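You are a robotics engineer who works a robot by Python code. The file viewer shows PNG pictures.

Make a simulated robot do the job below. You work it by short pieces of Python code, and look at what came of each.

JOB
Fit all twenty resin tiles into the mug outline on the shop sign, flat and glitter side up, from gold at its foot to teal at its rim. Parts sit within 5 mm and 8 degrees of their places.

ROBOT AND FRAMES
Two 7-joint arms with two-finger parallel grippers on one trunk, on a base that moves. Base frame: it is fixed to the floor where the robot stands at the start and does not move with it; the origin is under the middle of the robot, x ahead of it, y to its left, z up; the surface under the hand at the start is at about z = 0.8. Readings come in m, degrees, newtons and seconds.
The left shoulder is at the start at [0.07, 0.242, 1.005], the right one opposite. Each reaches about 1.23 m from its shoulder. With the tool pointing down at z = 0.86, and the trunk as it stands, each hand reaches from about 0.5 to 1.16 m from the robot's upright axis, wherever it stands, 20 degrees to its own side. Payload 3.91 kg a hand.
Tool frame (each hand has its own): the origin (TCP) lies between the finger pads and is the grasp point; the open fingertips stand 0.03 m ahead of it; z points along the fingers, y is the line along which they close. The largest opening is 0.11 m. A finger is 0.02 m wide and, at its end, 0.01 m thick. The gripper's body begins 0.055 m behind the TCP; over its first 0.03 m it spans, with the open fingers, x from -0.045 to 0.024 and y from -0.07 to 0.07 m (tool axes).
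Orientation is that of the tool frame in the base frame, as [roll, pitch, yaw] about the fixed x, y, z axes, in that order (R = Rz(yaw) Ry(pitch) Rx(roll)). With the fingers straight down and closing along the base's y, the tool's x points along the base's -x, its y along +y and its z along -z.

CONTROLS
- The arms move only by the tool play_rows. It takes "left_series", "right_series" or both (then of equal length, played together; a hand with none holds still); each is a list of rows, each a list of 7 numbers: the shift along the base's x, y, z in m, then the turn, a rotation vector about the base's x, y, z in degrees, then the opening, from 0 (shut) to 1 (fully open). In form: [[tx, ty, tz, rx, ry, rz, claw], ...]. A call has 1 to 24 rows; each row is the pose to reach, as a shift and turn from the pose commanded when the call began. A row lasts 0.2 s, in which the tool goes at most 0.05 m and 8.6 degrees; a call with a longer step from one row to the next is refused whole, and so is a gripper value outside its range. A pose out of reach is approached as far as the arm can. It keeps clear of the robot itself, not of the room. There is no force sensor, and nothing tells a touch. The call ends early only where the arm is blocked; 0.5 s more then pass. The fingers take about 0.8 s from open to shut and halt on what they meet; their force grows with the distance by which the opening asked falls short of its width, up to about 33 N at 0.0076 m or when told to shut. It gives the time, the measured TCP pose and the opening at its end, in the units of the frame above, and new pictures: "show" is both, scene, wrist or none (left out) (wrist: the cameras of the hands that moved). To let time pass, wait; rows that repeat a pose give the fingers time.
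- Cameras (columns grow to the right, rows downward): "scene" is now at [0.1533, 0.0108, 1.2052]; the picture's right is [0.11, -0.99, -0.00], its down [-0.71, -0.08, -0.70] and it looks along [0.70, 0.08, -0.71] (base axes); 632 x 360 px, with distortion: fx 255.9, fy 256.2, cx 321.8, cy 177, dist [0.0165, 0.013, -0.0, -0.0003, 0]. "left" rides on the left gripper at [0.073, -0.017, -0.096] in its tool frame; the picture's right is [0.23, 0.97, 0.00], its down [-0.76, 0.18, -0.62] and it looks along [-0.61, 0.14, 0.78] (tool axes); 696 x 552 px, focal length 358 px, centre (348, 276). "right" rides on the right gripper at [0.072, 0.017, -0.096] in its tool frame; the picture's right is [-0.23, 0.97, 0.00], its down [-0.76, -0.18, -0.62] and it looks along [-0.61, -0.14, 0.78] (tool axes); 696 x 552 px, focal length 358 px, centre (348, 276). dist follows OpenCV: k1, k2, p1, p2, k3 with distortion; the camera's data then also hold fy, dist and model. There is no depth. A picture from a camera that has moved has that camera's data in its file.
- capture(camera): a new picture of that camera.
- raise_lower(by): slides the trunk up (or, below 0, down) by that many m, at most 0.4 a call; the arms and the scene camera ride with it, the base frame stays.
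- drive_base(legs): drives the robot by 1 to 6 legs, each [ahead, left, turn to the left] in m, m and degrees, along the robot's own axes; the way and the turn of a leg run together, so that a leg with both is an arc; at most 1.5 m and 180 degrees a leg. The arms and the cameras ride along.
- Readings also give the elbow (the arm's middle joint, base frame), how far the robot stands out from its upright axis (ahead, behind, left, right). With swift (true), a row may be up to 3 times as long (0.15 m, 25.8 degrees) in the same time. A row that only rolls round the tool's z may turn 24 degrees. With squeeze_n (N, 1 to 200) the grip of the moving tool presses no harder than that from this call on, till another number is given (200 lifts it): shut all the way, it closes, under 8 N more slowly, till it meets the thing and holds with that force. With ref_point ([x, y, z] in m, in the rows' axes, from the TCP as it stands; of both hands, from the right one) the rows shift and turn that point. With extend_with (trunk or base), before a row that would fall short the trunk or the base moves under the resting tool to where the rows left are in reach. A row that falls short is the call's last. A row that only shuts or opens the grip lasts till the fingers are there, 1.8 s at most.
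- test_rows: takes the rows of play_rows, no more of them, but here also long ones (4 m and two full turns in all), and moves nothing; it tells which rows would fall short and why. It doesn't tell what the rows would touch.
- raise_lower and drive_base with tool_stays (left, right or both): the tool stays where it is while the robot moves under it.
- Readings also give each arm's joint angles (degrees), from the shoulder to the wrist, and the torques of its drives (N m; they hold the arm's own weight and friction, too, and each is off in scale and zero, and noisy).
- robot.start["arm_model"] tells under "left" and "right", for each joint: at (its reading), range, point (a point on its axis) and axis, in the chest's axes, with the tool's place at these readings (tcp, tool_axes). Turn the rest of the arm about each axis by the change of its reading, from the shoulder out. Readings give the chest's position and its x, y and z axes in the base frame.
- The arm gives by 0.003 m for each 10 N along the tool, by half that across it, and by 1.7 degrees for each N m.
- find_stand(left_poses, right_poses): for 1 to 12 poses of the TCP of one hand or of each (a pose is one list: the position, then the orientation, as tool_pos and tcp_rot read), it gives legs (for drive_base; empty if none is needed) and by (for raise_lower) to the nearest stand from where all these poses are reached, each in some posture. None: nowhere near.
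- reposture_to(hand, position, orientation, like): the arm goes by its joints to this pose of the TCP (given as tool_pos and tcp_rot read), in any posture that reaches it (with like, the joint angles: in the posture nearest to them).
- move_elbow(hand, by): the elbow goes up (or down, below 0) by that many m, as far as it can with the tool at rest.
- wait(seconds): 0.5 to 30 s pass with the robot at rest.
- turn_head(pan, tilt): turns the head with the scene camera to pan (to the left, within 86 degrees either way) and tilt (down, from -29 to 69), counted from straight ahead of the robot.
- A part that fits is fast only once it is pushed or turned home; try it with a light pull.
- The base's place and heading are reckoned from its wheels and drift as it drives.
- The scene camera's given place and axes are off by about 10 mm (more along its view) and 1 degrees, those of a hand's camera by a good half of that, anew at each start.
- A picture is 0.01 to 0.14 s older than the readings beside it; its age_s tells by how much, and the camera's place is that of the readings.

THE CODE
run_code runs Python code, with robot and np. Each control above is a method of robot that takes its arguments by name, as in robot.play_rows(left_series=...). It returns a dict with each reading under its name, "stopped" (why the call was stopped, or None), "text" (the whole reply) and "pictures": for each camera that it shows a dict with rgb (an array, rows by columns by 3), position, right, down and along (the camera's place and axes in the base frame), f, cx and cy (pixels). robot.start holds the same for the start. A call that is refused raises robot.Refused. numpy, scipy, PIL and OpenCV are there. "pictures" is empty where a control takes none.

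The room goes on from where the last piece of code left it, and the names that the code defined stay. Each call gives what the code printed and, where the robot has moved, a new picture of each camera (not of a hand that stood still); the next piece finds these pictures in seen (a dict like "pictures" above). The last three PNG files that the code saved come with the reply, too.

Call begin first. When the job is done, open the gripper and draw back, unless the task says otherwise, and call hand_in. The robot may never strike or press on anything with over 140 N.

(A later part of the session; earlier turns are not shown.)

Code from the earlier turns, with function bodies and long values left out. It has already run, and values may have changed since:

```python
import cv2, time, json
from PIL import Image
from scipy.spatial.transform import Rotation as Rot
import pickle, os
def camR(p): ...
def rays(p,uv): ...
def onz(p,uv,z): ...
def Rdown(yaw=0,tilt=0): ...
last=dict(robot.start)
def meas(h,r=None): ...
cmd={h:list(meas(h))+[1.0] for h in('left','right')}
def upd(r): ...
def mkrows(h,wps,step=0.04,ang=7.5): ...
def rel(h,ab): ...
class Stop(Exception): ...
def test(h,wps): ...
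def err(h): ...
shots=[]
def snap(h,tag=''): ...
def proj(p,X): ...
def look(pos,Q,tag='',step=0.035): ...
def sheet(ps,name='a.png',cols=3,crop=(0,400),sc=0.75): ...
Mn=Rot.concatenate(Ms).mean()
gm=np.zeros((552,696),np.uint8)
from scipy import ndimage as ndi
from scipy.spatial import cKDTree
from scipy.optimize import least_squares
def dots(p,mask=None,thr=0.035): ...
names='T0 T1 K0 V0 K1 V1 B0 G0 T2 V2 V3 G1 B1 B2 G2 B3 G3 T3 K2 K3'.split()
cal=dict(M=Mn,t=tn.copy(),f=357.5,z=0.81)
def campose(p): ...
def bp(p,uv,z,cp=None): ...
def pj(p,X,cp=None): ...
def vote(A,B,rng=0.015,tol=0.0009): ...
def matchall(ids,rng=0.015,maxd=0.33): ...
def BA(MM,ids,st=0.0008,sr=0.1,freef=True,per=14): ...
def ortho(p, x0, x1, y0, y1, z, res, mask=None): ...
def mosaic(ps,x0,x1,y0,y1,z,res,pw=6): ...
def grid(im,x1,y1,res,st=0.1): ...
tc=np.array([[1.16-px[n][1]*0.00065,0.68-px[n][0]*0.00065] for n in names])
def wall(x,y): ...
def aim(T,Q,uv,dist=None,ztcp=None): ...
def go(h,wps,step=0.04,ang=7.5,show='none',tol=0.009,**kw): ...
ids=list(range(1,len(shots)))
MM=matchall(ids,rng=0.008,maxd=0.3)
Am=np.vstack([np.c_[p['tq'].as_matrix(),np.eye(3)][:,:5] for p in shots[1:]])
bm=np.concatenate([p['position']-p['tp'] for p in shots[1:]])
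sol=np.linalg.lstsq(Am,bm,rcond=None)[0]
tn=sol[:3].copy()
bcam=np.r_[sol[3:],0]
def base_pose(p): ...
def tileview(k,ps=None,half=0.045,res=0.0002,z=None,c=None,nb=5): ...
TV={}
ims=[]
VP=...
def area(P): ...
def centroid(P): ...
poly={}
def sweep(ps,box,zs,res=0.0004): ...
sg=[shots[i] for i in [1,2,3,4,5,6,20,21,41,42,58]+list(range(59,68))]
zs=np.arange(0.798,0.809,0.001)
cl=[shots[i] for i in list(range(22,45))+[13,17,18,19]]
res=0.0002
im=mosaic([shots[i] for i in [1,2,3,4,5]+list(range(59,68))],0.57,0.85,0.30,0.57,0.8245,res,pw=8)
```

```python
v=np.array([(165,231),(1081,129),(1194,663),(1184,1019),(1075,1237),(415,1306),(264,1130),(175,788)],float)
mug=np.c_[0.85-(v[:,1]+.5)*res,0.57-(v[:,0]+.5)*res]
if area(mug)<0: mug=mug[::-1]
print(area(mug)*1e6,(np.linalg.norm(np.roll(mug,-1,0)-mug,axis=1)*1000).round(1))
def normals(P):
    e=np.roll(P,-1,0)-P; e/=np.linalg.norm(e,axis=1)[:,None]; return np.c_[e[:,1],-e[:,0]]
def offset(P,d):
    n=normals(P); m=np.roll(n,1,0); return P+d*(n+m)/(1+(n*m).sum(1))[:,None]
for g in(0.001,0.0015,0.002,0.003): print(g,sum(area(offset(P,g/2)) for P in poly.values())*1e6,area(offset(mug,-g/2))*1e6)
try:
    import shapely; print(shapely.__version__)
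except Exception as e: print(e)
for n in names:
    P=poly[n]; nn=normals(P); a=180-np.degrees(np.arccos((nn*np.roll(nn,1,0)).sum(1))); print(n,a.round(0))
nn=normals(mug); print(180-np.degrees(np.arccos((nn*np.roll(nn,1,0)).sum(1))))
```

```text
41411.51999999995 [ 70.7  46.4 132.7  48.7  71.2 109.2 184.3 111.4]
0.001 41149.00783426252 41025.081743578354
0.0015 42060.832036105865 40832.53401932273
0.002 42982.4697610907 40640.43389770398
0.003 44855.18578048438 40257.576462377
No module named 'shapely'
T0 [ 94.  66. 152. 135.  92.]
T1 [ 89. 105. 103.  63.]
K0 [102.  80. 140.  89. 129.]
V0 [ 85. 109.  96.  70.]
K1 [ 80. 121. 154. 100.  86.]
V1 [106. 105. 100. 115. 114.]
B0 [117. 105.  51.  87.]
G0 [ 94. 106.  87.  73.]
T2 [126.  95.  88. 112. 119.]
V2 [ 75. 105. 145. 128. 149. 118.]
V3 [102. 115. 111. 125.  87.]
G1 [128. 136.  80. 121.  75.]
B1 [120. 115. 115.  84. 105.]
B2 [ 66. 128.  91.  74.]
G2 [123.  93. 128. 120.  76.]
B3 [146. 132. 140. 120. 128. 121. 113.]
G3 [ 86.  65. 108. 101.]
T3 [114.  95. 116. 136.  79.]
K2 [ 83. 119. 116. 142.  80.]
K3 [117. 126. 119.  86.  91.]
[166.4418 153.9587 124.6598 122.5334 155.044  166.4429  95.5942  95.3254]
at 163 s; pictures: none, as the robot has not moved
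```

```python
def rot2(a): c,s_=np.cos(a),np.sin(a); return np.array([[c,-s_],[s_,c]])
g=0.0011
loc={n:(poly[n]-centroid(poly[n])) for n in names}
E={n:offset(loc[n],g/2)*1000 for n in names}
Bd=offset(mug,-g/2)*1000; Bn=normals(Bd); Bc=(Bn*Bd).sum(1)
up=np.array([np.cos(np.radians(6.2)),np.sin(np.radians(6.2))])
def sep(P,nP,Q,nQ):
    a=((Q@nP.T).min(0)-(P*nP).sum(1)).max(); b=((P@nQ.T).min(0)-(Q*nQ).sum(1)).max(); return max(a,b)
def segs(placed):
    # directed edges with the free side on the left
    S=[(Bd[i],Bd[(i+1)%len(Bd)]) for i in range(len(Bd))]
    for n,a,t,P,nP in placed: S+=[(P[(i+1)%len(P)],P[i]) for i in range(len(P))]
    return np.array(S)
def free(X,placed,m=0.0):
    ok=(X@Bn.T-Bc).max(1)<-m
    for n,a,t,P,nP in placed: ok&=(X@nP.T-(P*nP).sum(1)).max(1)>m
    return ok
def corners(placed):
    S=segs(placed); d=S[:,1]-S[:,0]; L=np.linalg.norm(d,axis=1); d=d/L[:,None]; out=[]
    cr=d[:,None,0]*d[None,:,1]-d[:,None,1]*d[None,:,0]
    for i,j in zip(*np.nonzero(cr>0.35)):
        w=S[j,0]-S[i,0]; si=(w[0]*d[j,1]-w[1]*d[j,0])/cr[i,j]; sj=(w[0]*d[i,1]-w[1]*d[i,0])/cr[i,j]
        if 6<si<L[i]+3 and -3<sj<L[j]-6:
            X=S[i,0]+si*d[i]; b=d[j]-d[i]; b/=np.linalg.norm(b)
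            ni=np.array([-d[i,1],d[i,0]]); nj=np.array([-d[j,1],d[j,0]])
            if free(np.array([X+b*6,X-d[i]*6+ni*3,X+d[j]*6+nj*3]),placed,0.3).all(): out.append((X,d[i],d[j],min(si,L[i]),L[j]-max(sj,0)))
    return out
def contact(P,nP,S):
    tot=0; d=S[:,1]-S[:,0]; L=np.linalg.norm(d,axis=1); d=d/L[:,None]; nl=np.c_[-d[:,1],d[:,0]]
    for i in range(len(P)):
        a,b=P[i],P[(i+1)%len(P)]
        m=np.nonzero(-(nl@nP[i])>0.995)[0]
        for j in m:
            da,db=(a-S[j,0])@nl[j],(b-S[j,0])@nl[j]; sa,sb=(a-S[j,0])@d[j],(b-S[j,0])@d[j]
            ov=min(sb,L[j])-max(sa,0)
            if ov>0: tot+=ov*np.exp(-(da*da+db*db)/2/1.3**2)
    return tot
def expand(state):
    sc_,placed=state; cs=corners(placed)
    if not cs: return []
    cs.sort(key=lambda c:c[0]@up+25*(c[1]@c[2])); X,di,dj,li,lj=cs[0]; S=segs(placed); used={p[0] for p in placed}; out=[]
    for n in names:
        if n in used: continue
        P0=E[n]; m=len(P0); got=[]
        for k in range(m):
            ei=P0[k]-P0[k-1]; ej=P0[(k+1)%m]-P0[k]
            a1=np.arctan2(di[1],di[0])-np.arctan2(ei[1],ei[0]); a2=np.arctan2(dj[1],dj[0])-np.arctan2(ej[1],ej[0])
            df=(a2-a1+np.pi)%(2*np.pi)-np.pi
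            if abs(df)<np.radians(5):
                w1,w2=min(li,np.linalg.norm(ei))**2,min(lj,np.linalg.norm(ej))**2; As=[a1+df*w2/(w1+w2)]
            elif df<-np.radians(40): As=[a1,a2]
            else: continue
            for a in As:
                P=(P0-P0[k])@rot2(a).T+X; nP=normals(P)
                if (P@Bn.T-Bc).max()>2.2: continue
                if any(sep(P,nP,q[3],q[4])<-2.2 for q in placed): continue
                out.append((sc_+contact(P,nP,S),placed+[(n,a,X-rot2(a)@P0[k],P,nP)]))
    return out
def draw(placed,name='a.png',sc_=4):
    im=np.full((int(270*sc_),int(260*sc_),3),60,np.uint8)
    f=lambda P:np.round(np.c_[(560-P[:,1]),(840-P[:,0])]*sc_).astype(np.int32)
    col=dict(T=(40,190,190),K=(240,100,160),V=(160,60,190),B=(70,110,220),G=(230,180,50))
    cv2.polylines(im,[f(mug*1000)],True,(255,220,0),2)
    for n,a,t,*_ in placed:
        P=loc[n]*1000@rot2(a).T+t; cv2.fillPoly(im,[f(P)],col[n[0]],cv2.LINE_AA); cv2.putText(im,n,tuple(map(int,f(t[None])[0]-[15,-8])),0,0.8,(0,0,0),2)
    Image.fromarray(im).save(name); return im
beam=[(0,[])]; t0=time.time()
for d_ in range(20):
    nx=[s2 for s_ in beam for s2 in expand(s_)]
    if not nx: break
    nx.sort(key=lambda s_:-s_[0]); beam=nx[:120]
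    print(d_,len(nx),round(beam[0][0]),[p[0] for p in beam[0][1]],round(time.time()-t0))
draw(beam[0][1]);
```

```text
0 40 81 ['G2'] 0
1 95 163 ['K1', 'V3'] 0
2 522 248 ['B0', 'V0', 'B2'] 0
3 170 311 ['G1', 'G3', 'G0', 'G2'] 1
4 214 409 ['G1', 'G3', 'G0', 'G2', 'K1'] 1
5 127 502 ['G1', 'G3', 'G0', 'G2', 'K1', 'K2'] 2
6 153 584 ['G1', 'G3', 'G0', 'G2', 'K1', 'T3', 'K3'] 2
7 32 700 ['G1', 'G3', 'G0', 'G2', 'K1', 'K2', 'K0', 'K3'] 3
8 23 762 ['G1', 'G3', 'G0', 'G2', 'K1', 'K2', 'K0', 'K3', 'V1'] 4
9 22 857 ['G1', 'G3', 'G0', 'G2', 'K1', 'K2', 'K0', 'K3', 'B0', 'V0'] 4
10 23 888 ['G1', 'G3', 'G0', 'G2', 'K1', 'K2', 'K0', 'K3', 'V1', 'B2', 'B0'] 4
11 1 900 ['G1', 'G3', 'G0', 'G2', 'K1', 'K2', 'K0', 'K3', 'V3', 'T0', 'T3', 'T1'] 5
at 163 s; pictures: a.png
```

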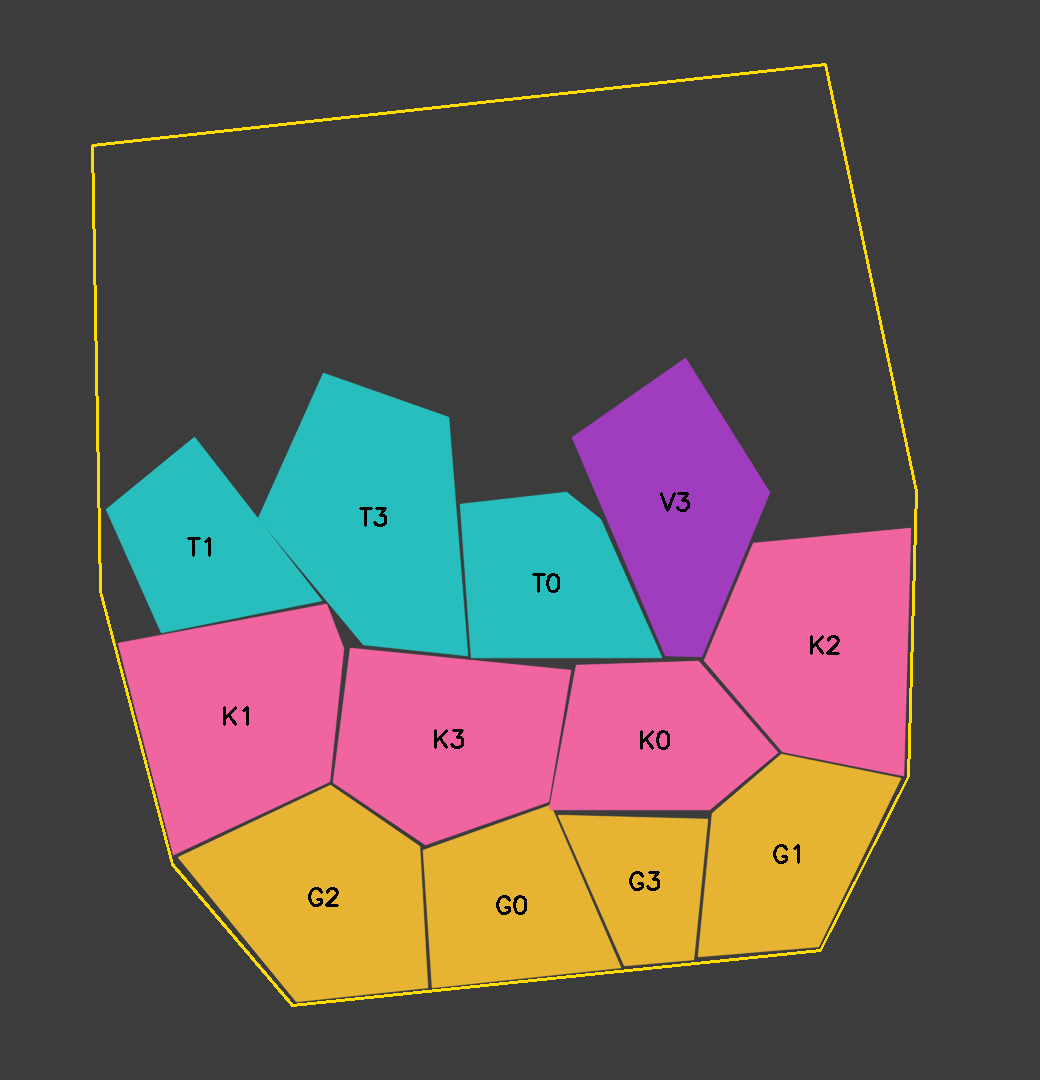

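```python
def pairs(placed,tolD=3.0):
    out=[]; obj=[(p[3],p[4]) for p in placed]
    for a,(P,nP) in enumerate(obj):
        for i in range(len(P)):
            p0,p1=P[i],P[(i+1)%len(P)]
            for j in range(len(Bd)):
                if nP[i]@Bn[j]>0.99 and max(abs(p0@Bn[j]-Bc[j]),abs(p1@Bn[j]-Bc[j]))<tolD: out.append((a,i,-1,j,np.linalg.norm(p1-p0)))
            for b in range(a):
                Q,nQ=obj[b]
                for j in np.nonzero(nQ@nP[i]<-0.985)[0]:
                    q0,q1=Q[j],Q[(j+1)%len(Q)]
                    if np.linalg.norm(p0-q1)<tolD*1.7 and np.linalg.norm(p1-q0)<tolD*1.7: out.append((a,i,b,j,np.linalg.norm(p1-p0)))
    return out
def relax(placed,fitgap=False):
    pr=pairs(placed); x0=np.concatenate([[p[1]*30,*p[2]] for p in placed]+[[0,0]])
    def res_(x):
        Ps=[E[p[0]]@rot2(x[3*k]/30).T+x[3*k+1:3*k+3] for k,p in enumerate(placed)]; r=[]
        for a,i,b,j,L in pr:
            P=Ps[a]; p0,p1=P[i],P[(i+1)%len(P)]
            if b<0: r+=[Bc[j]-p0@Bn[j]-x[-1],Bc[j]-p1@Bn[j]-x[-1]]
            else:
                Q=Ps[b]; q0,q1=Q[j],Q[(j+1)%len(Q)]; e=(p1-p0)+(q0-q1); e/=np.linalg.norm(e); n=np.array([e[1],-e[0]])
                r+=[(q1-p0)@n-x[-2],(q0-p1)@n-x[-2],0.3*(q1-p0)@e,0.3*(q0-p1)@e]
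        return np.r_[r,0.01*(x-x0),x[-2:]*(0.01 if fitgap else 10)]
    x=x0.copy()
    for it in range(2):
        r=res_(x); J=np.array([(res_(x+np.eye(len(x))[k]*1e-4)-r)/1e-4 for k in range(len(x))]).T; x=x-np.linalg.lstsq(J,r,rcond=None)[0]
    out=[]
    for k,p in enumerate(placed):
        P=E[p[0]]@rot2(x[3*k]/30).T+x[3*k+1:3*k+3]; out.append((p[0],x[3*k]/30,x[3*k+1:3*k+3],P,normals(P)))
    if fitgap: print('extra gaps',x[-2:],'rms',res_(x)[:-len(x)-2].std(),len(pr))
    return out
def expand2(state,allow):
    sc_,placed=state; cs=corners(placed); S=segs(placed); used={p[0] for p in placed}; out=[]
    for X,di,dj,li,lj in cs:
      for n in names:
        if n in used or n[0] not in allow: continue
        P0=E[n]; m=len(P0)
        for k in range(m):
            ei=P0[k]-P0[k-1]; ej=P0[(k+1)%m]-P0[k]
            a1=np.arctan2(di[1],di[0])-np.arctan2(ei[1],ei[0]); a2=np.arctan2(dj[1],dj[0])-np.arctan2(ej[1],ej[0])
            df=(a2-a1+np.pi)%(2*np.pi)-np.pi
            if abs(df)>np.radians(6): continue
            w1,w2=min(li,np.linalg.norm(ei))**2,min(lj,np.linalg.norm(ej))**2; a=a1+df*w2/(w1+w2)
            P=(P0-P0[k])@rot2(a).T+X; nP=normals(P)
            if (P@Bn.T-Bc).max()>3 or any(sep(P,nP,q[3],q[4])<-3 for q in placed): continue
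            new=placed+[(n,a,X-rot2(a)@P0[k],P,nP)]
            sc2=sum(q[4] for q in pairs(new) if q[0]==len(placed))
            out.append((sc2+0.3*contact(P,nP,S),new))
    out.sort(key=lambda s_:-s_[0]); return out
placed=relax(beam[0][1][:8])
for allow in ['V']*4+['B']*4+['T']*4:
    o=expand2((0,placed),allow); print([(q[1][-1][0],round(q[0])) for q in o[:5]])
    if not o: break
    placed=relax(o[0][1])
placed=relax(placed,True); draw(placed);
```

```text
[('V0', 111), ('V0', 111), ('V1', 98), ('V1', 97), ('V2', 91)]
[('V2', 122), ('V1', 97), ('V2', 91), ('V1', 86), ('V1', 81)]
[('V1', 97), ('V1', 89), ('V1', 81), ('V1', 71), ('V3', 61)]
[('V3', 61), ('V3', 25), ('V3', 12), ('V3', 12), ('V3', 6)]
[('B3', 75), ('B2', 74), ('B3', 58), ('B0', 57), ('B1', 53)]
[('B2', 74), ('B0', 57), ('B1', 53), ('B2', 28), ('B1', 12)]
[('B1', 53), ('B1', 12), ('B0', 11), ('B1', 7)]
[]
extra gaps [-0.0394  0.5465] rms 0.39359983830617595 31
at 163 s; pictures: a.png
```

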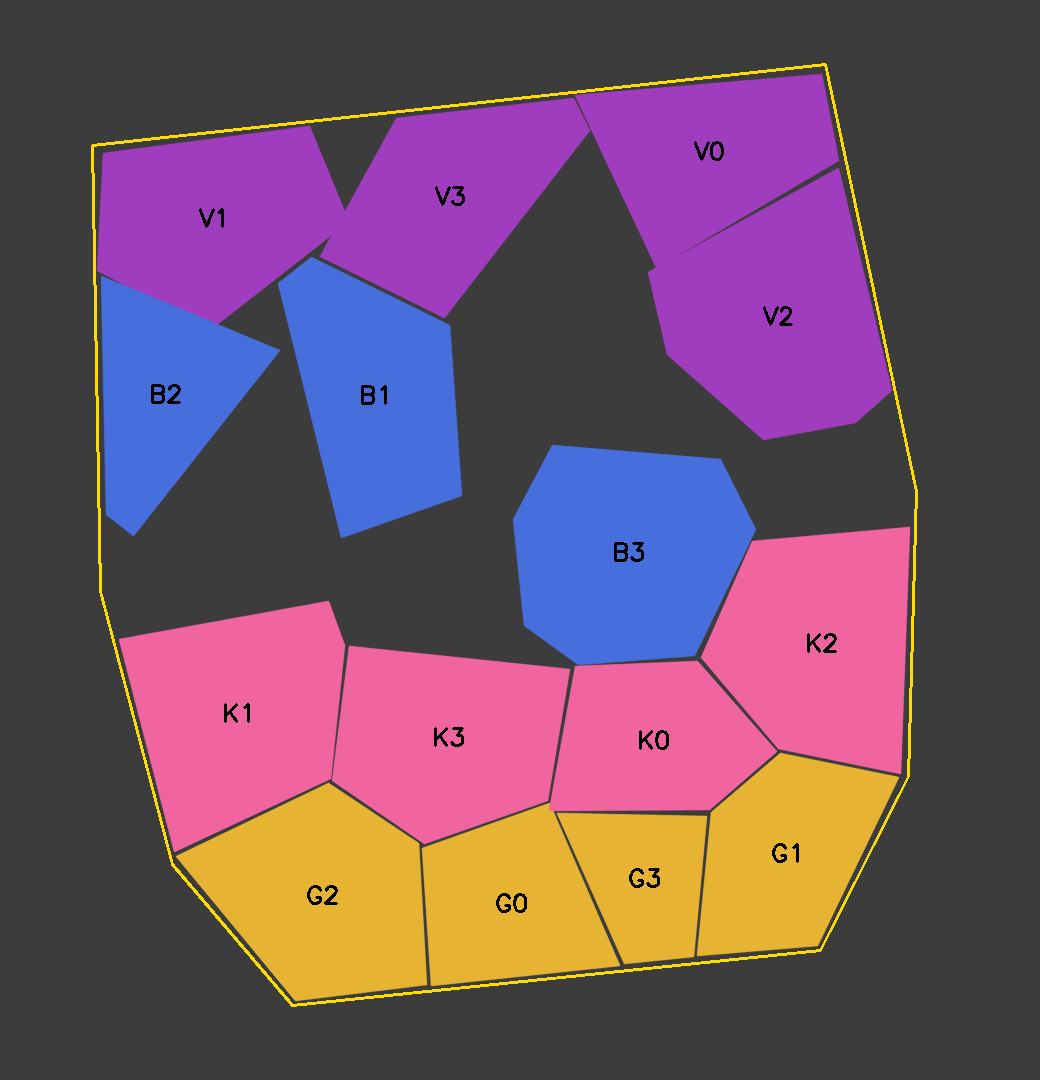

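```python
placed8=relax(beam[0][1][:8])
def score(pl):
    s_=0
    for a,i,b,j,L in pairs(pl):
        if b<0: s_+=0.25*L
        else:
            P,Q=pl[a][3],pl[b][3]; d=np.linalg.norm(P[i]-Q[(j+1)%len(Q)])**2+np.linalg.norm(P[(i+1)%len(P)]-Q[j])**2
            s_+=L*np.exp(-d/2/2.2**2)
    return s_
bm_=[placed8]; t0=time.time()
for allow in ['V']*4+['B']*4+['T']*4:
    c_=[o[1] for pl in bm_ for o in expand2((0,pl),allow)]
    c_.sort(key=lambda pl:-score(pl)); keep={}
    for pl in c_:
        key=frozenset((p[0],int(round(np.degrees(p[1])%360/20)),*(np.round(p[2]/20).astype(int))) for p in pl)
        if key not in keep: keep[key]=pl
        if len(keep)>=5: break
    if not keep: break
    bm_=sorted([relax(pl) for pl in keep.values()],key=lambda pl:-score(pl))
    print([(pl[-1][0],round(score(pl))) for pl in bm_],round(time.time()-t0))
placed=relax(bm_[0],True); draw(placed);
```

```text
[('V2', 485), ('V1', 483), ('V1', 454), ('V0', 446), ('V0', 446)] 0
[('V2', 580), ('V1', 578), ('V3', 559), ('V0', 542), ('V2', 506)] 1
[('V3', 659), ('V0', 640), ('V1', 638), ('V2', 624), ('V0', 601)] 2
[('V0', 732), ('V0', 700), ('V3', 689), ('V3', 680), ('V0', 680)] 2
[('B2', 806), ('B0', 793), ('B2', 755), ('B2', 749), ('B2', 749)] 3
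[('B1', 877), ('B0', 867), ('B3', 851), ('B1', 814), ('B2', 810)] 4
[('B3', 968), ('B2', 951), ('B1', 927), ('B0', 914), ('B2', 894)] 4
[('B0', 1041), ('B2', 986), ('B2', 968), ('B1', 917), ('B3', 894)] 5
[('T3', 1134), ('T0', 1107), ('T2', 1061), ('T0', 1058), ('T0', 1052)] 6
[('T1', 1216), ('T0', 1203), ('T3', 1203), ('T2', 1201), ('T2', 1200)] 8
[('T1', 1311), ('T2', 1310), ('T2', 1294), ('T0', 1293), ('T0', 1285)] 9
[('T2', 1403)] 10
extra gaps [-0.0391 -0.4843] rms 0.3000974849982182 55
at 163 s; pictures: a.png
```

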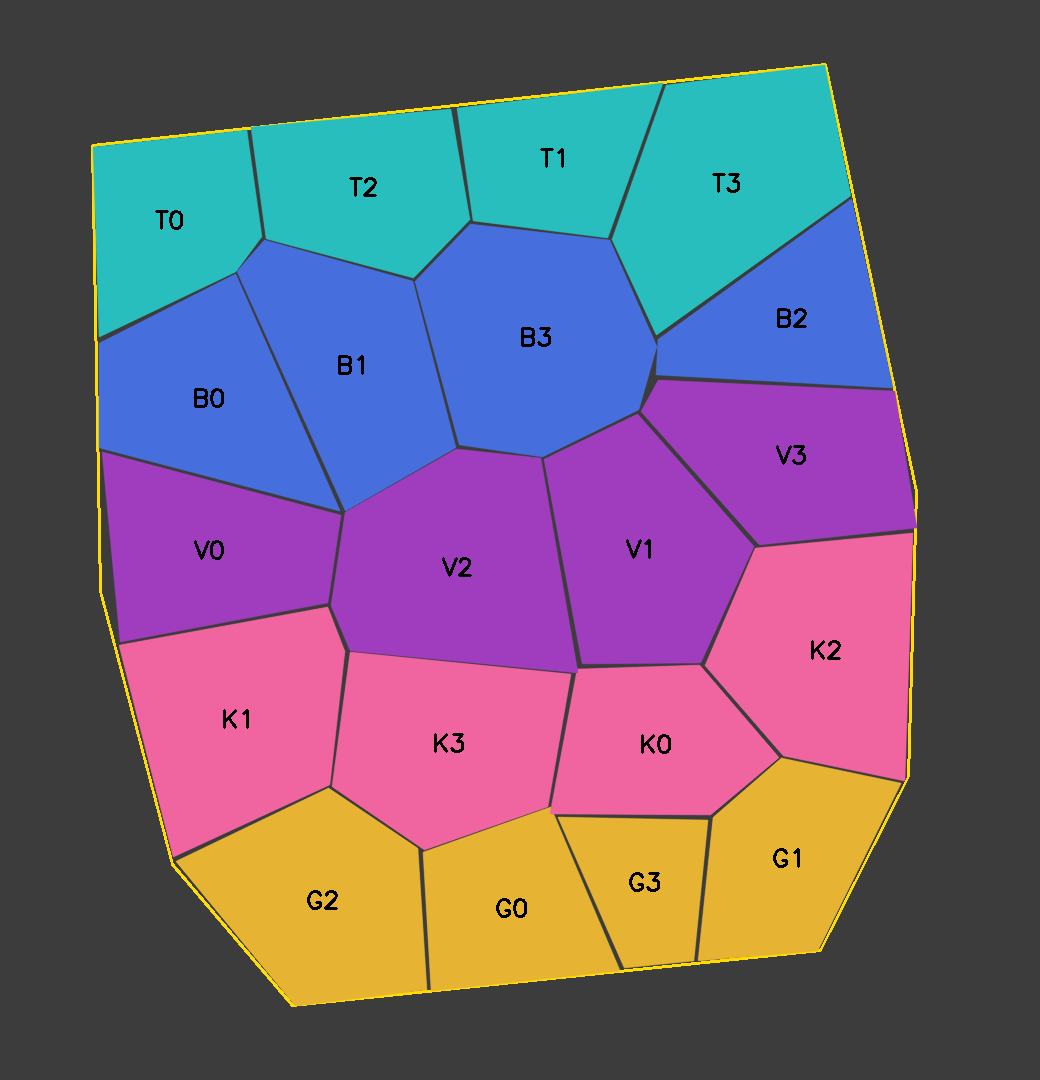

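```python
pickle.dump((poly,mug,placed,cal),open('sol.pkl','wb'))
def sample(p,X):
    uv=pj(p,X.reshape(-1,3)); 
    if (uv<2).any() or (uv[:,0]>693).any() or (uv[:,1]>549).any() or gm[uv[:,1].astype(int),uv[:,0].astype(int)].any(): return None
    im=p['rgb'].astype(np.float32)
    return np.stack([ndi.map_coordinates(im[...,c],[uv[:,1],uv[:,0]],order=1) for c in range(3)],-1).reshape(*X.shape[:-1],3)
ds=np.arange(-0.002,0.00201,0.0001)
def edgeprof(p,a,b,n,z,s0,s1):
    ss=np.linspace(s0,s1,12); X=a+(b-a)*ss[:,None,None]+n*ds[None,:,None]
    S=sample(p,np.concatenate([X,np.full(X.shape[:2]+(1,),z)],-1))
    return None if S is None else np.median(S,0)
EM={}
for k,n in enumerate(names):
    P=poly[n]; nn=normals(P); row=[]
    for i in range(len(P)):
        a,b=P[i],P[(i+1)%len(P)]; ms=[]
        for p in shots[1:]:
            c,_=campose(p); mid=np.r_[(a+b)/2,cal['z']]; d=np.linalg.norm(c-mid)
            if d>0.31 or (c[2]-cal['z'])/d<0.72: continue
            if (c-mid)[:2]@nn[i]/d>0.03: continue
            o=[]
            for s0,s1 in((0.12,0.5),(0.5,0.88)):
                pr=edgeprof(p,a,b,nn[i],cal['z']-0.0003,s0,s1)
                if pr is None: break
                ins,outs=pr[:6].mean(0),pr[-6:].mean(0)
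                if ins.min()>190 or np.linalg.norm(ins-outs)<25: break
                f=(pr-outs)@(ins-outs)/np.linalg.norm(ins-outs)**2
                j=np.nonzero(f>0.5)[0].max()
                if j>=len(ds)-1: break
                o.append(ds[j]+0.0001*(f[j]-0.5)/(f[j]-f[j+1]))
            if len(o)==2: ms.append(o)
        EM[n,i]=np.array(ms)*1000
        row.append(f'{len(ms)}:{np.median(ms,0).round(5)*1000 if ms else ""}')
    print(n,*row)
allm=np.concatenate([np.median(v,0) for v in EM.values() if len(v)]); print(allm.mean(),allm.std())
```

```text
T0 0: 3:[ 0.13 -0.11] 3:[-0.08 -0.06] 4:[-0.    0.27] 1:[0.13 0.19]
T1 0: 2:[-1.03 -1.01] 4:[-0.13 -0.27] 2:[0.72 0.64]
K0 1:[0.53 0.39] 0: 3:[-0.21 -0.17] 2:[0.25 0.31] 2:[0.58 0.72]
V0 0: 5:[-0.33 -0.46] 5:[0.26 0.22] 2:[1.04 1.33]
K1 0: 4:[-0.51 -0.43] 2:[-0.24 -0.3 ] 5:[0.14 0.15] 5:[0.32 0.27]
V1 1:[0.62 0.54] 0: 2:[0.29 0.26] 4:[0.19 0.24] 3:[0.44 0.66]
B0 0: 1:[-0.09 -0.11] 2:[0.31 0.33] 2:[0.35 0.32]
G0 2:[-0.53 -0.1 ] 11:[-0.4  -0.24] 19:[0.12 0.11] 11:[0.36 0.4 ]
T2 2:[0.5  0.66] 0: 3:[0.08 0.13] 4:[-0.03 -0.08] 4:[-0.03 -0.13]
V2 10:[-0.22 -0.23] 7:[-0.64 -0.13] 5:[-0.35 -0.48] 11:[-0.31 -0.22] 8:[-0.19  0.12] 8:[0.13 0.21]
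V3 7:[-0.52 -0.3 ] 10:[-0.2  -0.11] 14:[-0.04 -0.09] 13:[-0.15 -0.09] 7:[0.8  0.38]
G1 1:[-0.86 -0.55] 0: 3:[-0.27 -0.51] 3:[0.1 0.1] 3:[-0.13  0.01]
B1 1:[-0.02  0.21] 1:[-0.45 -0.72] 1:[-0.8  -0.39] 2:[-0.06 -0.03] 2:[0.39 0.46]
B2 3:[-0.28 -0.38] 2:[-0.18 -0.18] 4:[-0.08 -0.1 ] 5:[-0.2   0.26]
G2 0: 1:[-0.68 -0.76] 4:[-0.25 -0.42] 2:[0.51 0.61] 1:[-0.15 -0.12]
B3 1:[ 0.04 -0.27] 1:[0.42 0.35] 0: 0: 2:[-0.34 -0.38] 2:[-0.07 -0.29] 2:[0.14 0.17]
G3 0: 1:[-0.75 -0.53] 3:[ 0.1 -0.2] 3:[-0.1  -0.19]
T3 2:[-0.04 -0.07] 0: 1:[ 0.03 -0.29] 4:[-0.22 -0.12] 2:[0.16 0.07]
K2 3:[-0.25 -0.36] 4:[-0.39 -0.28] 3:[-0.3  -0.38] 3:[-0.09 -0.08] 1:[0.29 0.22]
K3 0: 1:[-1.35 -0.84] 2:[-0.61 -0.33] 2:[-0.03 -0.21] 1:[0.11 0.14]
-0.043582499614773576 0.3980262015859612
at 163 s; pictures: none, as the robot has not moved
```

```python
# refined outlines
bias=np.linalg.lstsq(np.array([normals(poly[n])[i] for (n,i),v in EM.items() if len(v)]),np.array([np.median(v) for v in EM.values() if len(v)]),rcond=None)[0]; print('pick bias',bias)
def inter(l1,l2):
    (a,b),(c,d)=l1,l2; u=b-a; v=d-c; t=((c-a)[0]*v[1]-(c-a)[1]*v[0])/(u[0]*v[1]-u[1]*v[0]); return a+t*u
poly2={}
for n in names:
    P=poly[n]; nn=normals(P); Ls=[]
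    for i in range(len(P)):
        a,b=P[i],P[(i+1)%len(P)]; v=EM[n,i]; pr=bias@nn[i]
        w=len(v)/(len(v)+0.7); o=(np.median(v,0)*w+pr*(1-w)) if len(v) else np.array([pr,pr])
        if np.linalg.norm(b-a)<0.02: o=o*0+o.mean()
        Ls.append((a+(b-a)*0.31+nn[i]*o[0]/1000,a+(b-a)*0.69+nn[i]*o[1]/1000))
    poly2[n]=np.array([inter(Ls[i-1],Ls[i]) for i in range(len(P))])
def inside(P,X): nn=normals(P); return -(X@nn.T-(P*nn).sum(1)).max(1)
cen={n:centroid(poly2[n]) for n in names}; DM={}
for k,n in enumerate(names):
    Xs=[];Ws=[];nv=0
    for p in shots[1:]:
        c,_=campose(p); d=np.linalg.norm(c-[*cen[n],cal['z']])
        if d>0.31: continue
        X=bp(p,p['dots'],cal['z'])[:,:2]; X=X[inside(poly2[n],X)>0.0012]
        if len(X)>=5: Xs.append(X); Ws.append(np.full(len(X),(0.18/d)**3*((c[2]-cal['z'])/d)**2)); nv+=1
    X=np.vstack(Xs); W=np.concatenate(Ws); tr=cKDTree(X); left=np.ones(len(X),bool); out=[]
    sc_=np.array([W[j].sum() for j in tr.query_ball_point(X,0.0005)])
    for i in np.argsort(-sc_):
        if not left[i]: continue
        j=[q for q in tr.query_ball_point(X[i],0.0006) if left[q]]
        if W[j].sum()>0.3*np.percentile(sc_,75): out.append(np.average(X[j],0,W[j]))
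        left[tr.query_ball_point(X[i],0.001)]=False
    DM[n]=np.array(out)-cen[n]
print({n:len(DM[n]) for n in names})
# rim
def rimobs(p,mugP,w,z,cp=None,mask=None,excl=None,rng=0.002):
    cp=cp or campose(p); c=cp[0]; mask=gm if mask is None else mask; nn=normals(mugP); outer=offset(mugP,w); im=p['rgb'].astype(np.float32); obs=[]
    dd=np.arange(-rng,rng+1e-6,0.0001)
    for i in range(8):
        for side,P in((0,mugP),(1,outer)):
            a,b=P[i],P[(i+1)%8]; L=np.linalg.norm(b-a); n=nn[i]*(1 if side else -1)
            for s_ in np.arange(0.005,L-0.004,0.005):
                m=a+(b-a)*s_/L; d=np.linalg.norm(c-[*m,z])
                if d>0.3 or (c[2]-z)/d<0.6 or (c[:2]-m)@n>0.0: continue
                if side and m[1]<0.35 and 0.645<m[0]<0.81: continue
                X=m+n*dd[None,:,None]+(b-a)/L*np.linspace(-0.0015,0.0015,5)[:,None,None]
                uv=pj(p,np.c_[X.reshape(-1,2),np.full(X.size//2,z)],cp)
                if (uv<2).any() or (uv[:,0]>693).any() or (uv[:,1]>549).any() or mask[uv[:,1].astype(int),uv[:,0].astype(int)].any(): continue
                pr=np.stack([ndi.map_coordinates(im[...,k],[uv[:,1],uv[:,0]],order=1) for k in range(3)],-1).reshape(5,len(dd),3).mean(0)
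                ins,outs=pr[:6].mean(0),pr[-6:].mean(0)
                if ins[0]-outs[0]<25 or ins[0]-ins[2]<25 or ins.min()>170 or np.ptp(outs)>0.25*outs.max()+6: continue
                f=(pr-outs)@(ins-outs)/np.linalg.norm(ins-outs)**2; j=np.nonzero(f>0.5)[0].max()
                if j>=len(dd)-4 or j<4: continue
                o=dd[j]+0.0001*(f[j]-0.5)/(f[j]-f[j+1]); obs.append((i,side,*pj(p,[*(m+n*o),z],cp)[0]))
    return np.array(obs).reshape(-1,4)
rim=dict(P=mug.copy(),w=0.0065,z=0.8245)
for it in range(2):
    ob=[(p,rimobs(p,rim['P'],rim['w'],rim['z'])) for p in shots[1:]]; ob=[(p,o) for p,o in ob if len(o)>=12]
    def rres(x):
        P=rim['P']+x[:16].reshape(8,2)*1e-3; w=rim['w']+x[16]*1e-3; z=rim['z']+x[17]*1e-3; nn=normals(P); cc=(nn*P).sum(1); r=[]
        for k,(p,o) in enumerate(ob):
            d=x[18+6*k:24+6*k]; c,R=campose(p); cp=(c+d[:3]*0.00045,Rot.from_rotvec(d[3:]*np.radians(0.05)).as_matrix()@R)
            X=bp(p,o[:,2:],z,cp)[:,:2]; i=o[:,0].astype(int); r.append(((X*nn[i]).sum(1)-cc[i]-w*o[:,1])/0.0002)
        return np.r_[np.concatenate(r),x[:18]*0.1,x[18:]]
    so=least_squares(rres,np.zeros(18+6*len(ob)),loss='soft_l1'); x=so.x
    rim=dict(P=rim['P']+x[:16].reshape(8,2)*1e-3,w=rim['w']+x[16]*1e-3,z=rim['z']+x[17]*1e-3)
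    print(len(ob),sum(len(o) for p,o in ob),np.median(abs(so.fun))*0.2,x[:18].round(2),rim['w'],rim['z'],x[18:].std())
print((np.linalg.norm(np.roll(rim['P'],-1,0)-rim['P'],axis=1)*1000).round(1))
```

```text
pick bias [0.1084 0.3491]
{'T0': 24, 'T1': 18, 'K0': 22, 'V0': 32, 'K1': 26, 'V1': 30, 'B0': 33, 'G0': 28, 'T2': 30, 'V2': 51, 'V3': 40, 'G1': 30, 'B1': 31, 'B2': 21, 'G2': 30, 'B3': 37, 'G3': 15, 'T3': 40, 'K2': 46, 'K3': 38}
15 519 0.03940654933995511 [ 0.99  0.24  0.94  0.31 -0.57  0.05  0.37  0.16 -0.24  0.46  0.3   0.37  0.12  0.04  0.    0.33  0.18  0.26] 0.006683964493060328 0.8247579466047433 0.40961838049657434
17 636 0.04283995921824154 [-0.03 -0.15 -0.21 -0.17 -0.31 -0.15 -0.19  0.05 -0.88  0.38 -0.82 -0.03 -0.   -0.    0.    0.02 -0.05  0.54] 0.006630220681913982 0.825300680767435 0.5220687119678666
[ 70.9  47.8 132.5  47.3  71.8 109.7 184.7 110.5]
at 163 s; pictures: none, as the robot has not moved
```

```python
YAW=[6.0,0.0]
def mv(wps,step=0.04,ang=8.0,tol=0.009,**kw):
    # waypoints: dict(p=,yaw=,tilt=,g=,step=,n=,dq=)
    p,Q,g=cmd['left']; yaw,tilt=YAW; ab=[]
    for w in wps:
        p1=np.array(w.get('p',p),float); y1=w.get('yaw',yaw); t1=w.get('tilt',tilt); g1=w.get('g',g)
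        e0=(Q*Rdown(yaw,tilt).inv()).as_rotvec(); e1=np.array(w['dq']) if 'dq' in w else (e0 if 'yaw' not in w and 'tilt' not in w else np.zeros(3))
        n=int(max(w.get('n',1),np.ceil(np.linalg.norm(p1-p)/w.get('step',step)-1e-9),np.ceil((np.hypot(y1-yaw,t1-tilt)+np.degrees(np.linalg.norm(e1-e0)))/ang-1e-9)))
        for i in range(1,n+1):
            f=i/n; yy,tt=yaw+(y1-yaw)*f,tilt+(t1-tilt)*f
            ab.append((p+(p1-p)*f,Rot.from_rotvec(e0+(e1-e0)*f)*Rdown(yy,tt),g+(g1-g)*f if w.get('ramp') else g1,yy,tt))
        p,Q,g,yaw,tilt=p1,ab[-1][1],g1,y1,t1
    while ab:
        k=24
        while k>1 and max(abs(a[3]-YAW[0]) for a in ab[:k])>168: k-=1
        ch,ab=ab[:k],ab[k:]
        r=upd(robot.play_rows(left_series=rel('left',[a[:3] for a in ch]),show='none',**kw))
        pm,Qm=meas('left'); ep=np.linalg.norm(pm-ch[-1][0]); er=np.degrees((Qm*ch[-1][1].inv()).magnitude())
        if r['stopped']:
            cmd['left']=[pm,Qm,ch[-1][2]]; ym=np.degrees(np.arctan2(*(-Qm.apply([1,0,0])[1::-1]))); mid=(YAW[0]+ch[-1][3])/2
            YAW[0]=mid+(ym-mid+180)%360-180; print(r['text']); raise Stop(r['stopped'])
        cmd['left']=list(ch[-1][:3]); YAW[:]=ch[-1][3:]
        if ep>tol or er>3: print(r['text']); raise Stop(f'off: ep {ep:.4f} er {er:.2f}')
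    return r
def shot(tag='',w=0.5):
    if w: upd(robot.wait(seconds=w))
    p=snap('left',tag); p['yaw']=YAW[0]; return p
ps=[]
for pos,yw in [((0.64,0.38,0.90),-84),((0.71,0.38,0.90),-84),((0.78,0.39,0.90),-84),((0.70,0.49,0.90),-84),((0.78,0.49,0.90),-174),((0.78,0.38,0.90),-174),((0.68,0.38,0.90),-174),((0.67,0.49,0.90),-174),((0.62,0.43,0.90),-174),((0.63,0.42,0.90),-40),((0.63,0.45,0.90),50),((0.70,0.37,0.90),96),((0.78,0.40,0.90),96)]:
    mv([dict(p=pos,yaw=yw)]); p=shot('sign'); p['dots']=dots(p); ps.append(p)
sheet(ps,cols=4,sc=0.6,crop=(0,380)); print(last['left_joint angles'])
```

```text
[75.6, 73.4, -64.8, 103.0, 88.2, -101.7, 124.7]
at 193 s; pictures: scene, left, a.png
```

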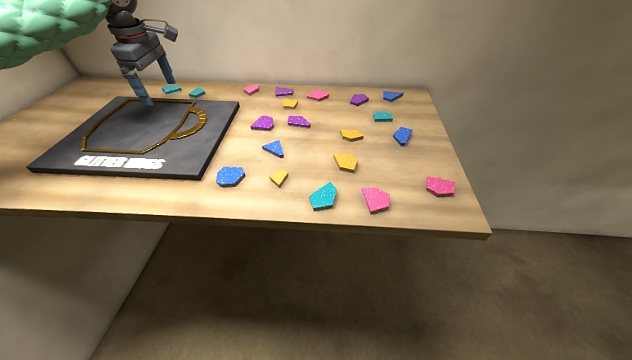

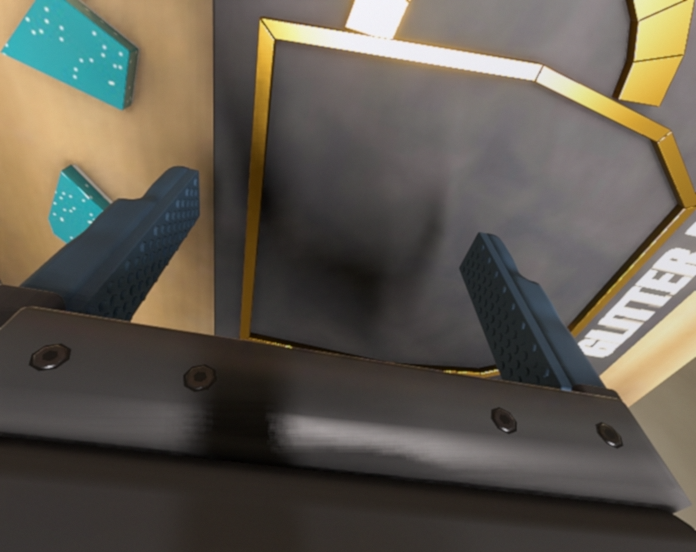

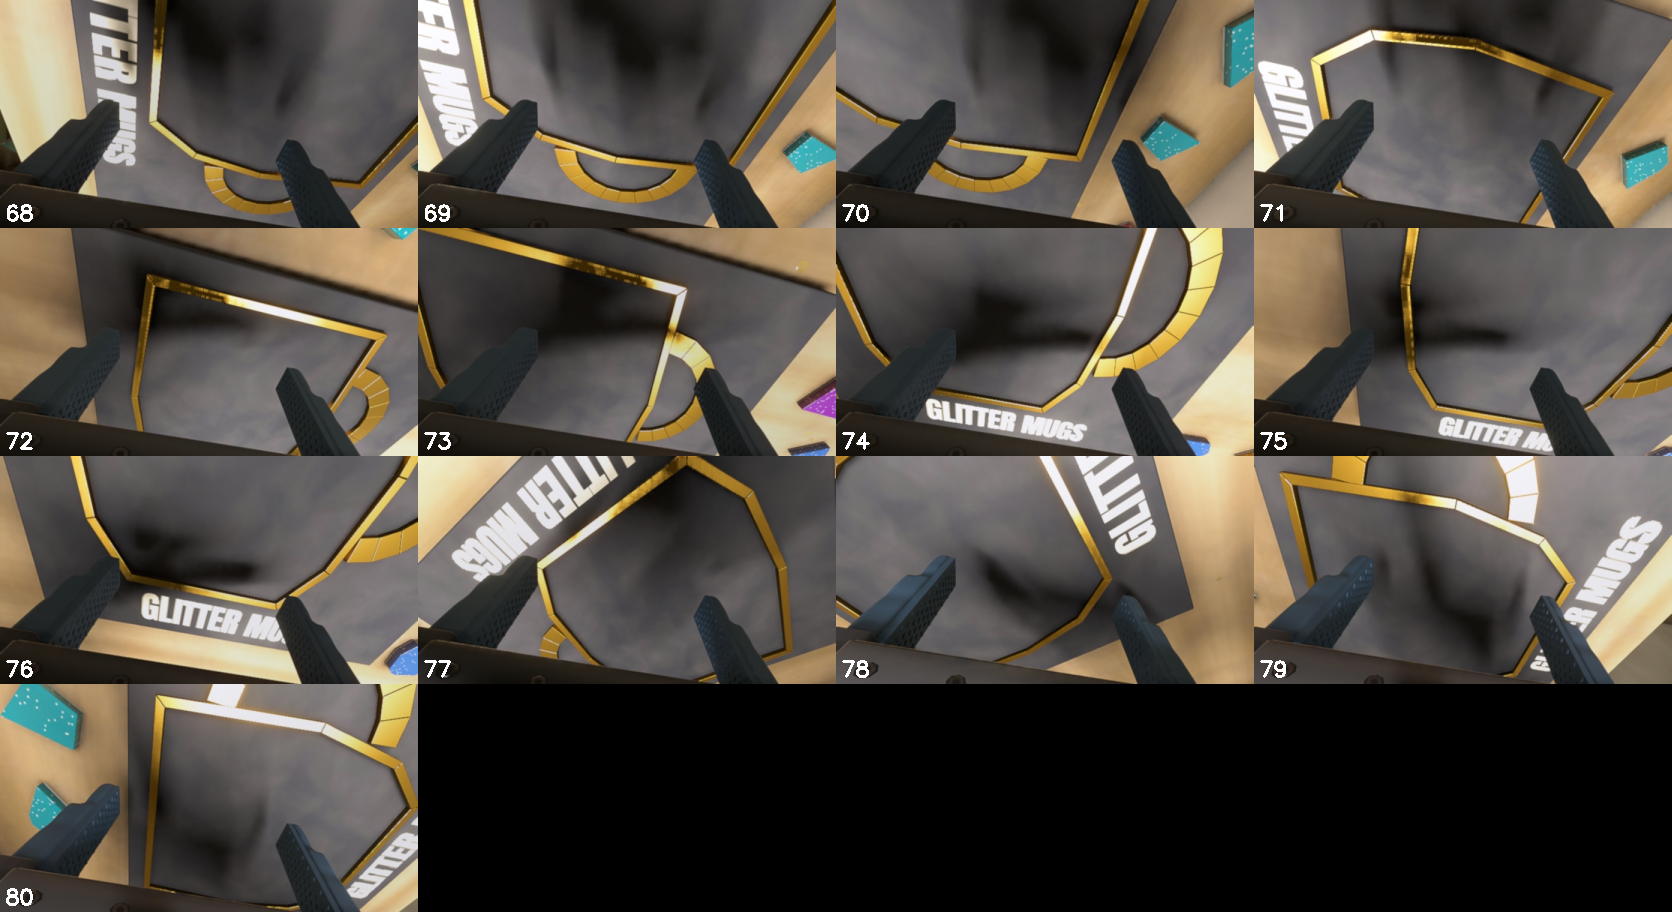

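```python
print(last['left_elbow'],[s_['q'][0] for s_ in shots[67:]])
for it in range(2):
    ob=[(p,rimobs(p,rim['P'],rim['w'],rim['z'])) for p in shots[1:]]; ob=[(p,o) for p,o in ob if len(o)>=12]
    so=least_squares(rres,np.zeros(18+6*len(ob)),loss='soft_l1'); x=so.x
    rim=dict(P=rim['P']+x[:16].reshape(8,2)*1e-3,w=rim['w']+x[16]*1e-3,z=rim['z']+x[17]*1e-3)
    print(len(ob),sum(len(o) for p,o in ob),np.median(abs(so.fun))*0.2,x[:18].round(2),rim['w'],rim['z'],x[18:].std())
print((np.linalg.norm(np.roll(rim['P'],-1,0)-rim['P'],axis=1)*1000).round(1))
allo=np.vstack([o for p,o in ob]); print([[int(((allo[:,0]==i)&(allo[:,1]==s_)).sum()) for i in range(8)] for s_ in(0,1)])
print((rim['P']-mug)*1000)
p=shots[72]; Image.fromarray(p['rgb'][60:200,190:470]).resize((1400,700),Image.BICUBIC).save('a.png')
```

```text
[0.3235, 0.6003, 0.9964] [101.6, 91.7, 90.3, 93.3, 91.8, 93.4, 90.5, 88.9, 86.5, 85.5, 79.5, 75.4, 75.2, 75.6]
30 1292 0.04104643016407016 [-0.12  0.17 -0.09  0.15 -0.22 -0.   -0.14 -0.01  0.52 -0.33 -0.01 -0.05  0.35  0.01  0.31  0.3  -0.24  0.36] 0.006387994937302129 0.825656830727677 0.5581959601872647
30 1340 0.041901288092555965 [-0.   -0.03  0.03 -0.02 -0.02 -0.05  0.01 -0.02  0.23 -0.12  0.17  0.07  0.04  0.06  0.01 -0.01 -0.02  0.09] 0.006372022568099743 0.8257465690650315 0.5547422569560662
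[ 70.8  48.  132.5  48.3  71.2 110.  184.9 110.9]
[[12, 8, 67, 14, 19, 43, 62, 21], [164, 76, 156, 56, 0, 26, 413, 203]]
[[ 0.8341  0.2308]
 [ 0.6776  0.2677]
 [-1.1116 -0.1446]
 [ 0.0504  0.192 ]
 [-0.3634  0.3756]
 [-0.3586  0.3655]
 [ 0.4994  0.1035]
 [ 0.3263  0.64  ]]
at 193 s; pictures: a.png
```

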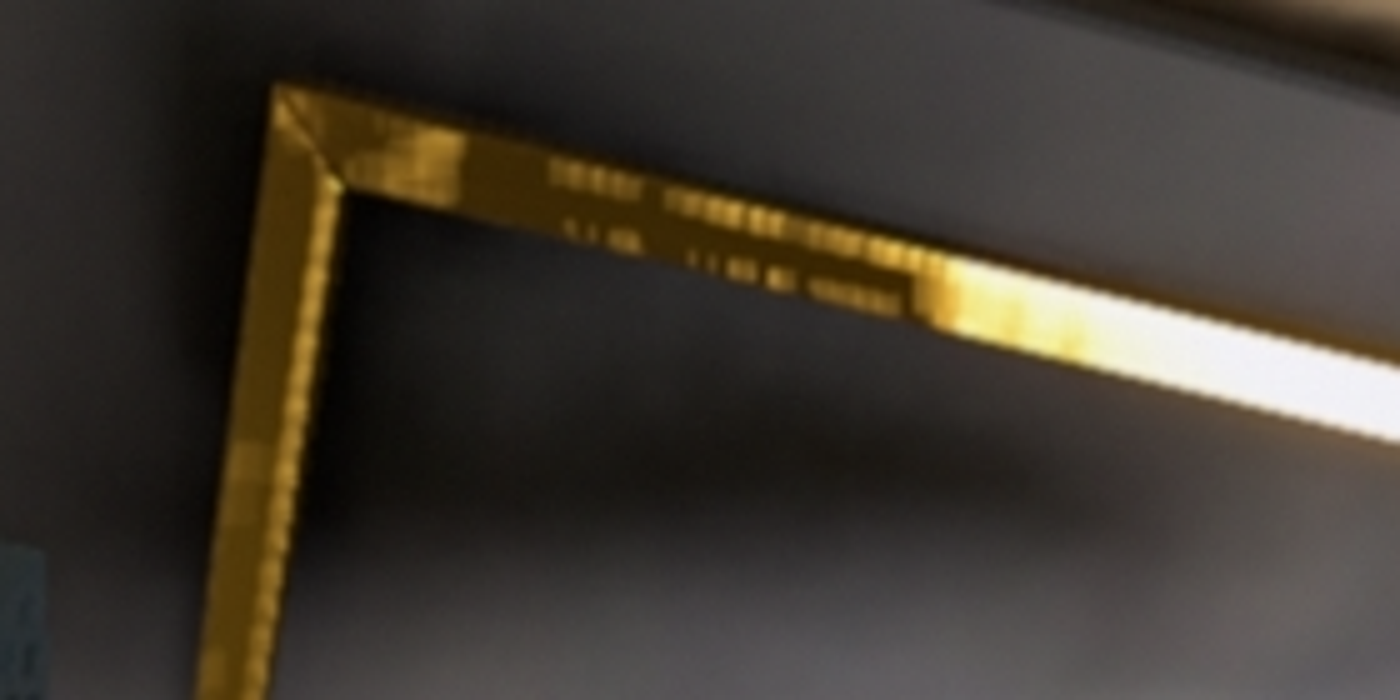

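```python
pr=pairs(placed); order=[p[0] for p in placed]
loc2={n:(poly2[n]-cen[n])*1000 for n in names}
Rm=offset(rim['P'],0.00018)*1000; Rn=normals(Rm); Rc=(Rn*Rm).sum(1)
x0=np.concatenate([[p[1],*p[2]] for p in placed]+[p[2] for p in placed]+[[0.5,0.5]])
def vres(x,show=False):
    Ps=[loc2[n]@rot2(x[3*k]).T+x[3*k+1:3*k+3] for k,n in enumerate(order)]; S=x[60:100].reshape(20,2); r=[]
    for a,i,b,j,L in pr:
        P=Ps[a]; e=[P[i]*0.8+0.2*P[(i+1)%len(P)],P[i]*0.2+0.8*P[(i+1)%len(P)]]
        if b<0:
            if order[a] in('V0','V3'): continue
            r+=[Rc[j]-q@Rn[j]-x[-1] for q in e]
        else:
            if order[a]=='B3' and order[b] in('V3','B2') or order[b]=='B3' and order[a] in('V3','B2'): continue
            n=S[b]-S[a]; n/=np.linalg.norm(n); m=(S[a]+S[b])/2; Q=Ps[b]
            r+=[(m-q)@n-x[-2] for q in e]+[(q-m)@n-x[-2] for q in(Q[j]*0.8+0.2*Q[(j+1)%len(Q)],Q[j]*0.2+0.8*Q[(j+1)%len(Q)])]
    return np.r_[r,0.003*(x-x0)]
so=least_squares(vres,x0,loss='soft_l1',f_scale=0.2); x=so.x; r=so.fun[:-len(x0)]
print(len(r),r.std(),np.median(abs(r)),abs(r).max(),'half gap, rim gap',x[-2:])
def clip(P,n,c):
    out=[]; d=P@n-c
    for i in range(len(P)):
        j=(i+1)%len(P)
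        if d[i]<=0: out.append(P[i])
        if d[i]*d[j]<0: out.append(P[i]+(P[j]-P[i])*d[i]/(d[i]-d[j]))
    return np.array(out).reshape(-1,2)
S=x[60:100].reshape(20,2); goal={}; shape={}; GP={}
for k,n in enumerate(order):
    P=offset(Rm,-x[-1])
    for j in range(20):
        if j!=k: nn=S[j]-S[k]; nn/=np.linalg.norm(nn); P=clip(P,nn,nn@(S[j]+S[k])/2-x[-2])
    goal[n]=(x[3*k+1:3*k+3]/1000,x[3*k]); GP[n]=P/1000; shape[n]=(P-x[3*k+1:3*k+3])@rot2(x[3*k])/1000
ims=[]
for k,n in enumerate(names):
    L=TV[n][:2]; im=np.mean([l[2].astype(np.float32)*(150/np.percentile(l[2][175:275,175:275].max(2),50)) for l in L],0); im=np.ascontiguousarray(np.clip(im*1.2,0,255).astype(np.uint8))
    P=shape[n]+cen[n]; uv=np.c_[(tc[k][1]+0.045-P[:,1])/0.0002-.5,(tc[k][0]+0.045-P[:,0])/0.0002-.5]
    cv2.polylines(im,[np.round(uv*16).astype(np.int32)],True,(0,255,0),1,cv2.LINE_AA,4); cv2.putText(im,n,(45,65),0,0.8,(0,0,0),2); ims.append(im[35:425,40:430])
Image.fromarray(np.vstack([np.hstack(ims[i:i+5]) for i in(0,5,10,15)])).save('a.png')
for n in order: print(n,goal[n][0],round(np.degrees(goal[n][1])%360,1),(np.linalg.norm(np.roll(shape[n],-1,0)-shape[n],axis=1)*1000).round(1))
```

```text
184 0.13728379193615275 0.0774467227512548 0.49824376708049456 half gap, rim gap [0.636  0.8304]
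G1 [0.6253 0.3634] 235.9 [30.3 45.5 30.  23.1 35.6]
G3 [0.6189 0.3991] 215.9 [17.3 35.5 36.6 40.8]
G0 [0.6126 0.4326] 189.4 [47.4 41.2  2.7 32.6 34.8]
G2 [0.6144 0.48  ] 13.7 [47.  33.  35.  26.8 42.3]
K1 [0.6598 0.5012] 34.6 [54.4 42.3 34.1 11.6 53. ]
K2 [0.6776 0.3544] 157.8 [30.4  1.  61.1 39.2 31.7 30.3]
K0 [0.6539 0.3969] 296.4 [37.8 22.8 30.  29.7  1.8 33.9  2.6]
K3 [0.654  0.4486] 2.1 [26.7 32.7 33.4 55.6 33.6]
V1 [0.7031 0.4004] 230.8 [31.7 44.1 26.1 52.1 29.4]
V2 [0.6983 0.4463] 98.0 [ 1.6 52.4 19.9 33.   0.5 23.  11.8 56.2]
V3 [0.7263 0.3628] 178.1 [ 8.7 25.9 58.9  8.6 44.2 39.4]
V0 [0.702  0.5087] 349.7 [14.2 53.2 22.3 61.6 33.3]
B2 [0.7608 0.3628] 240.5 [47.9 59.5  8.6 58.3]
B3 [0.7562 0.4267] 98.1 [42.4 19.9 26.7  9.1  9.2 27.1 34.7 20. ]
B1 [0.7492 0.4724] 224.2 [64.9 32.2 42.3 38.6 10. ]
B0 [0.7402 0.5086] 295.5 [26.  62.  64.8 38.1]
T3 [0.7946 0.3784] 164.3 [32.8 39.4 41.1 26.5 59.6]
T1 [0.8012 0.4214] 285.0 [51.3 27.9 34.4 40.2]
T0 [0.7852 0.5181] 225.0 [38.6 48.2 38.  10.4 26.9]
T2 [0.7937 0.4694] 175.2 [50.4 26.7 38.6 20.  28.1]
at 193 s; pictures: a.png
```

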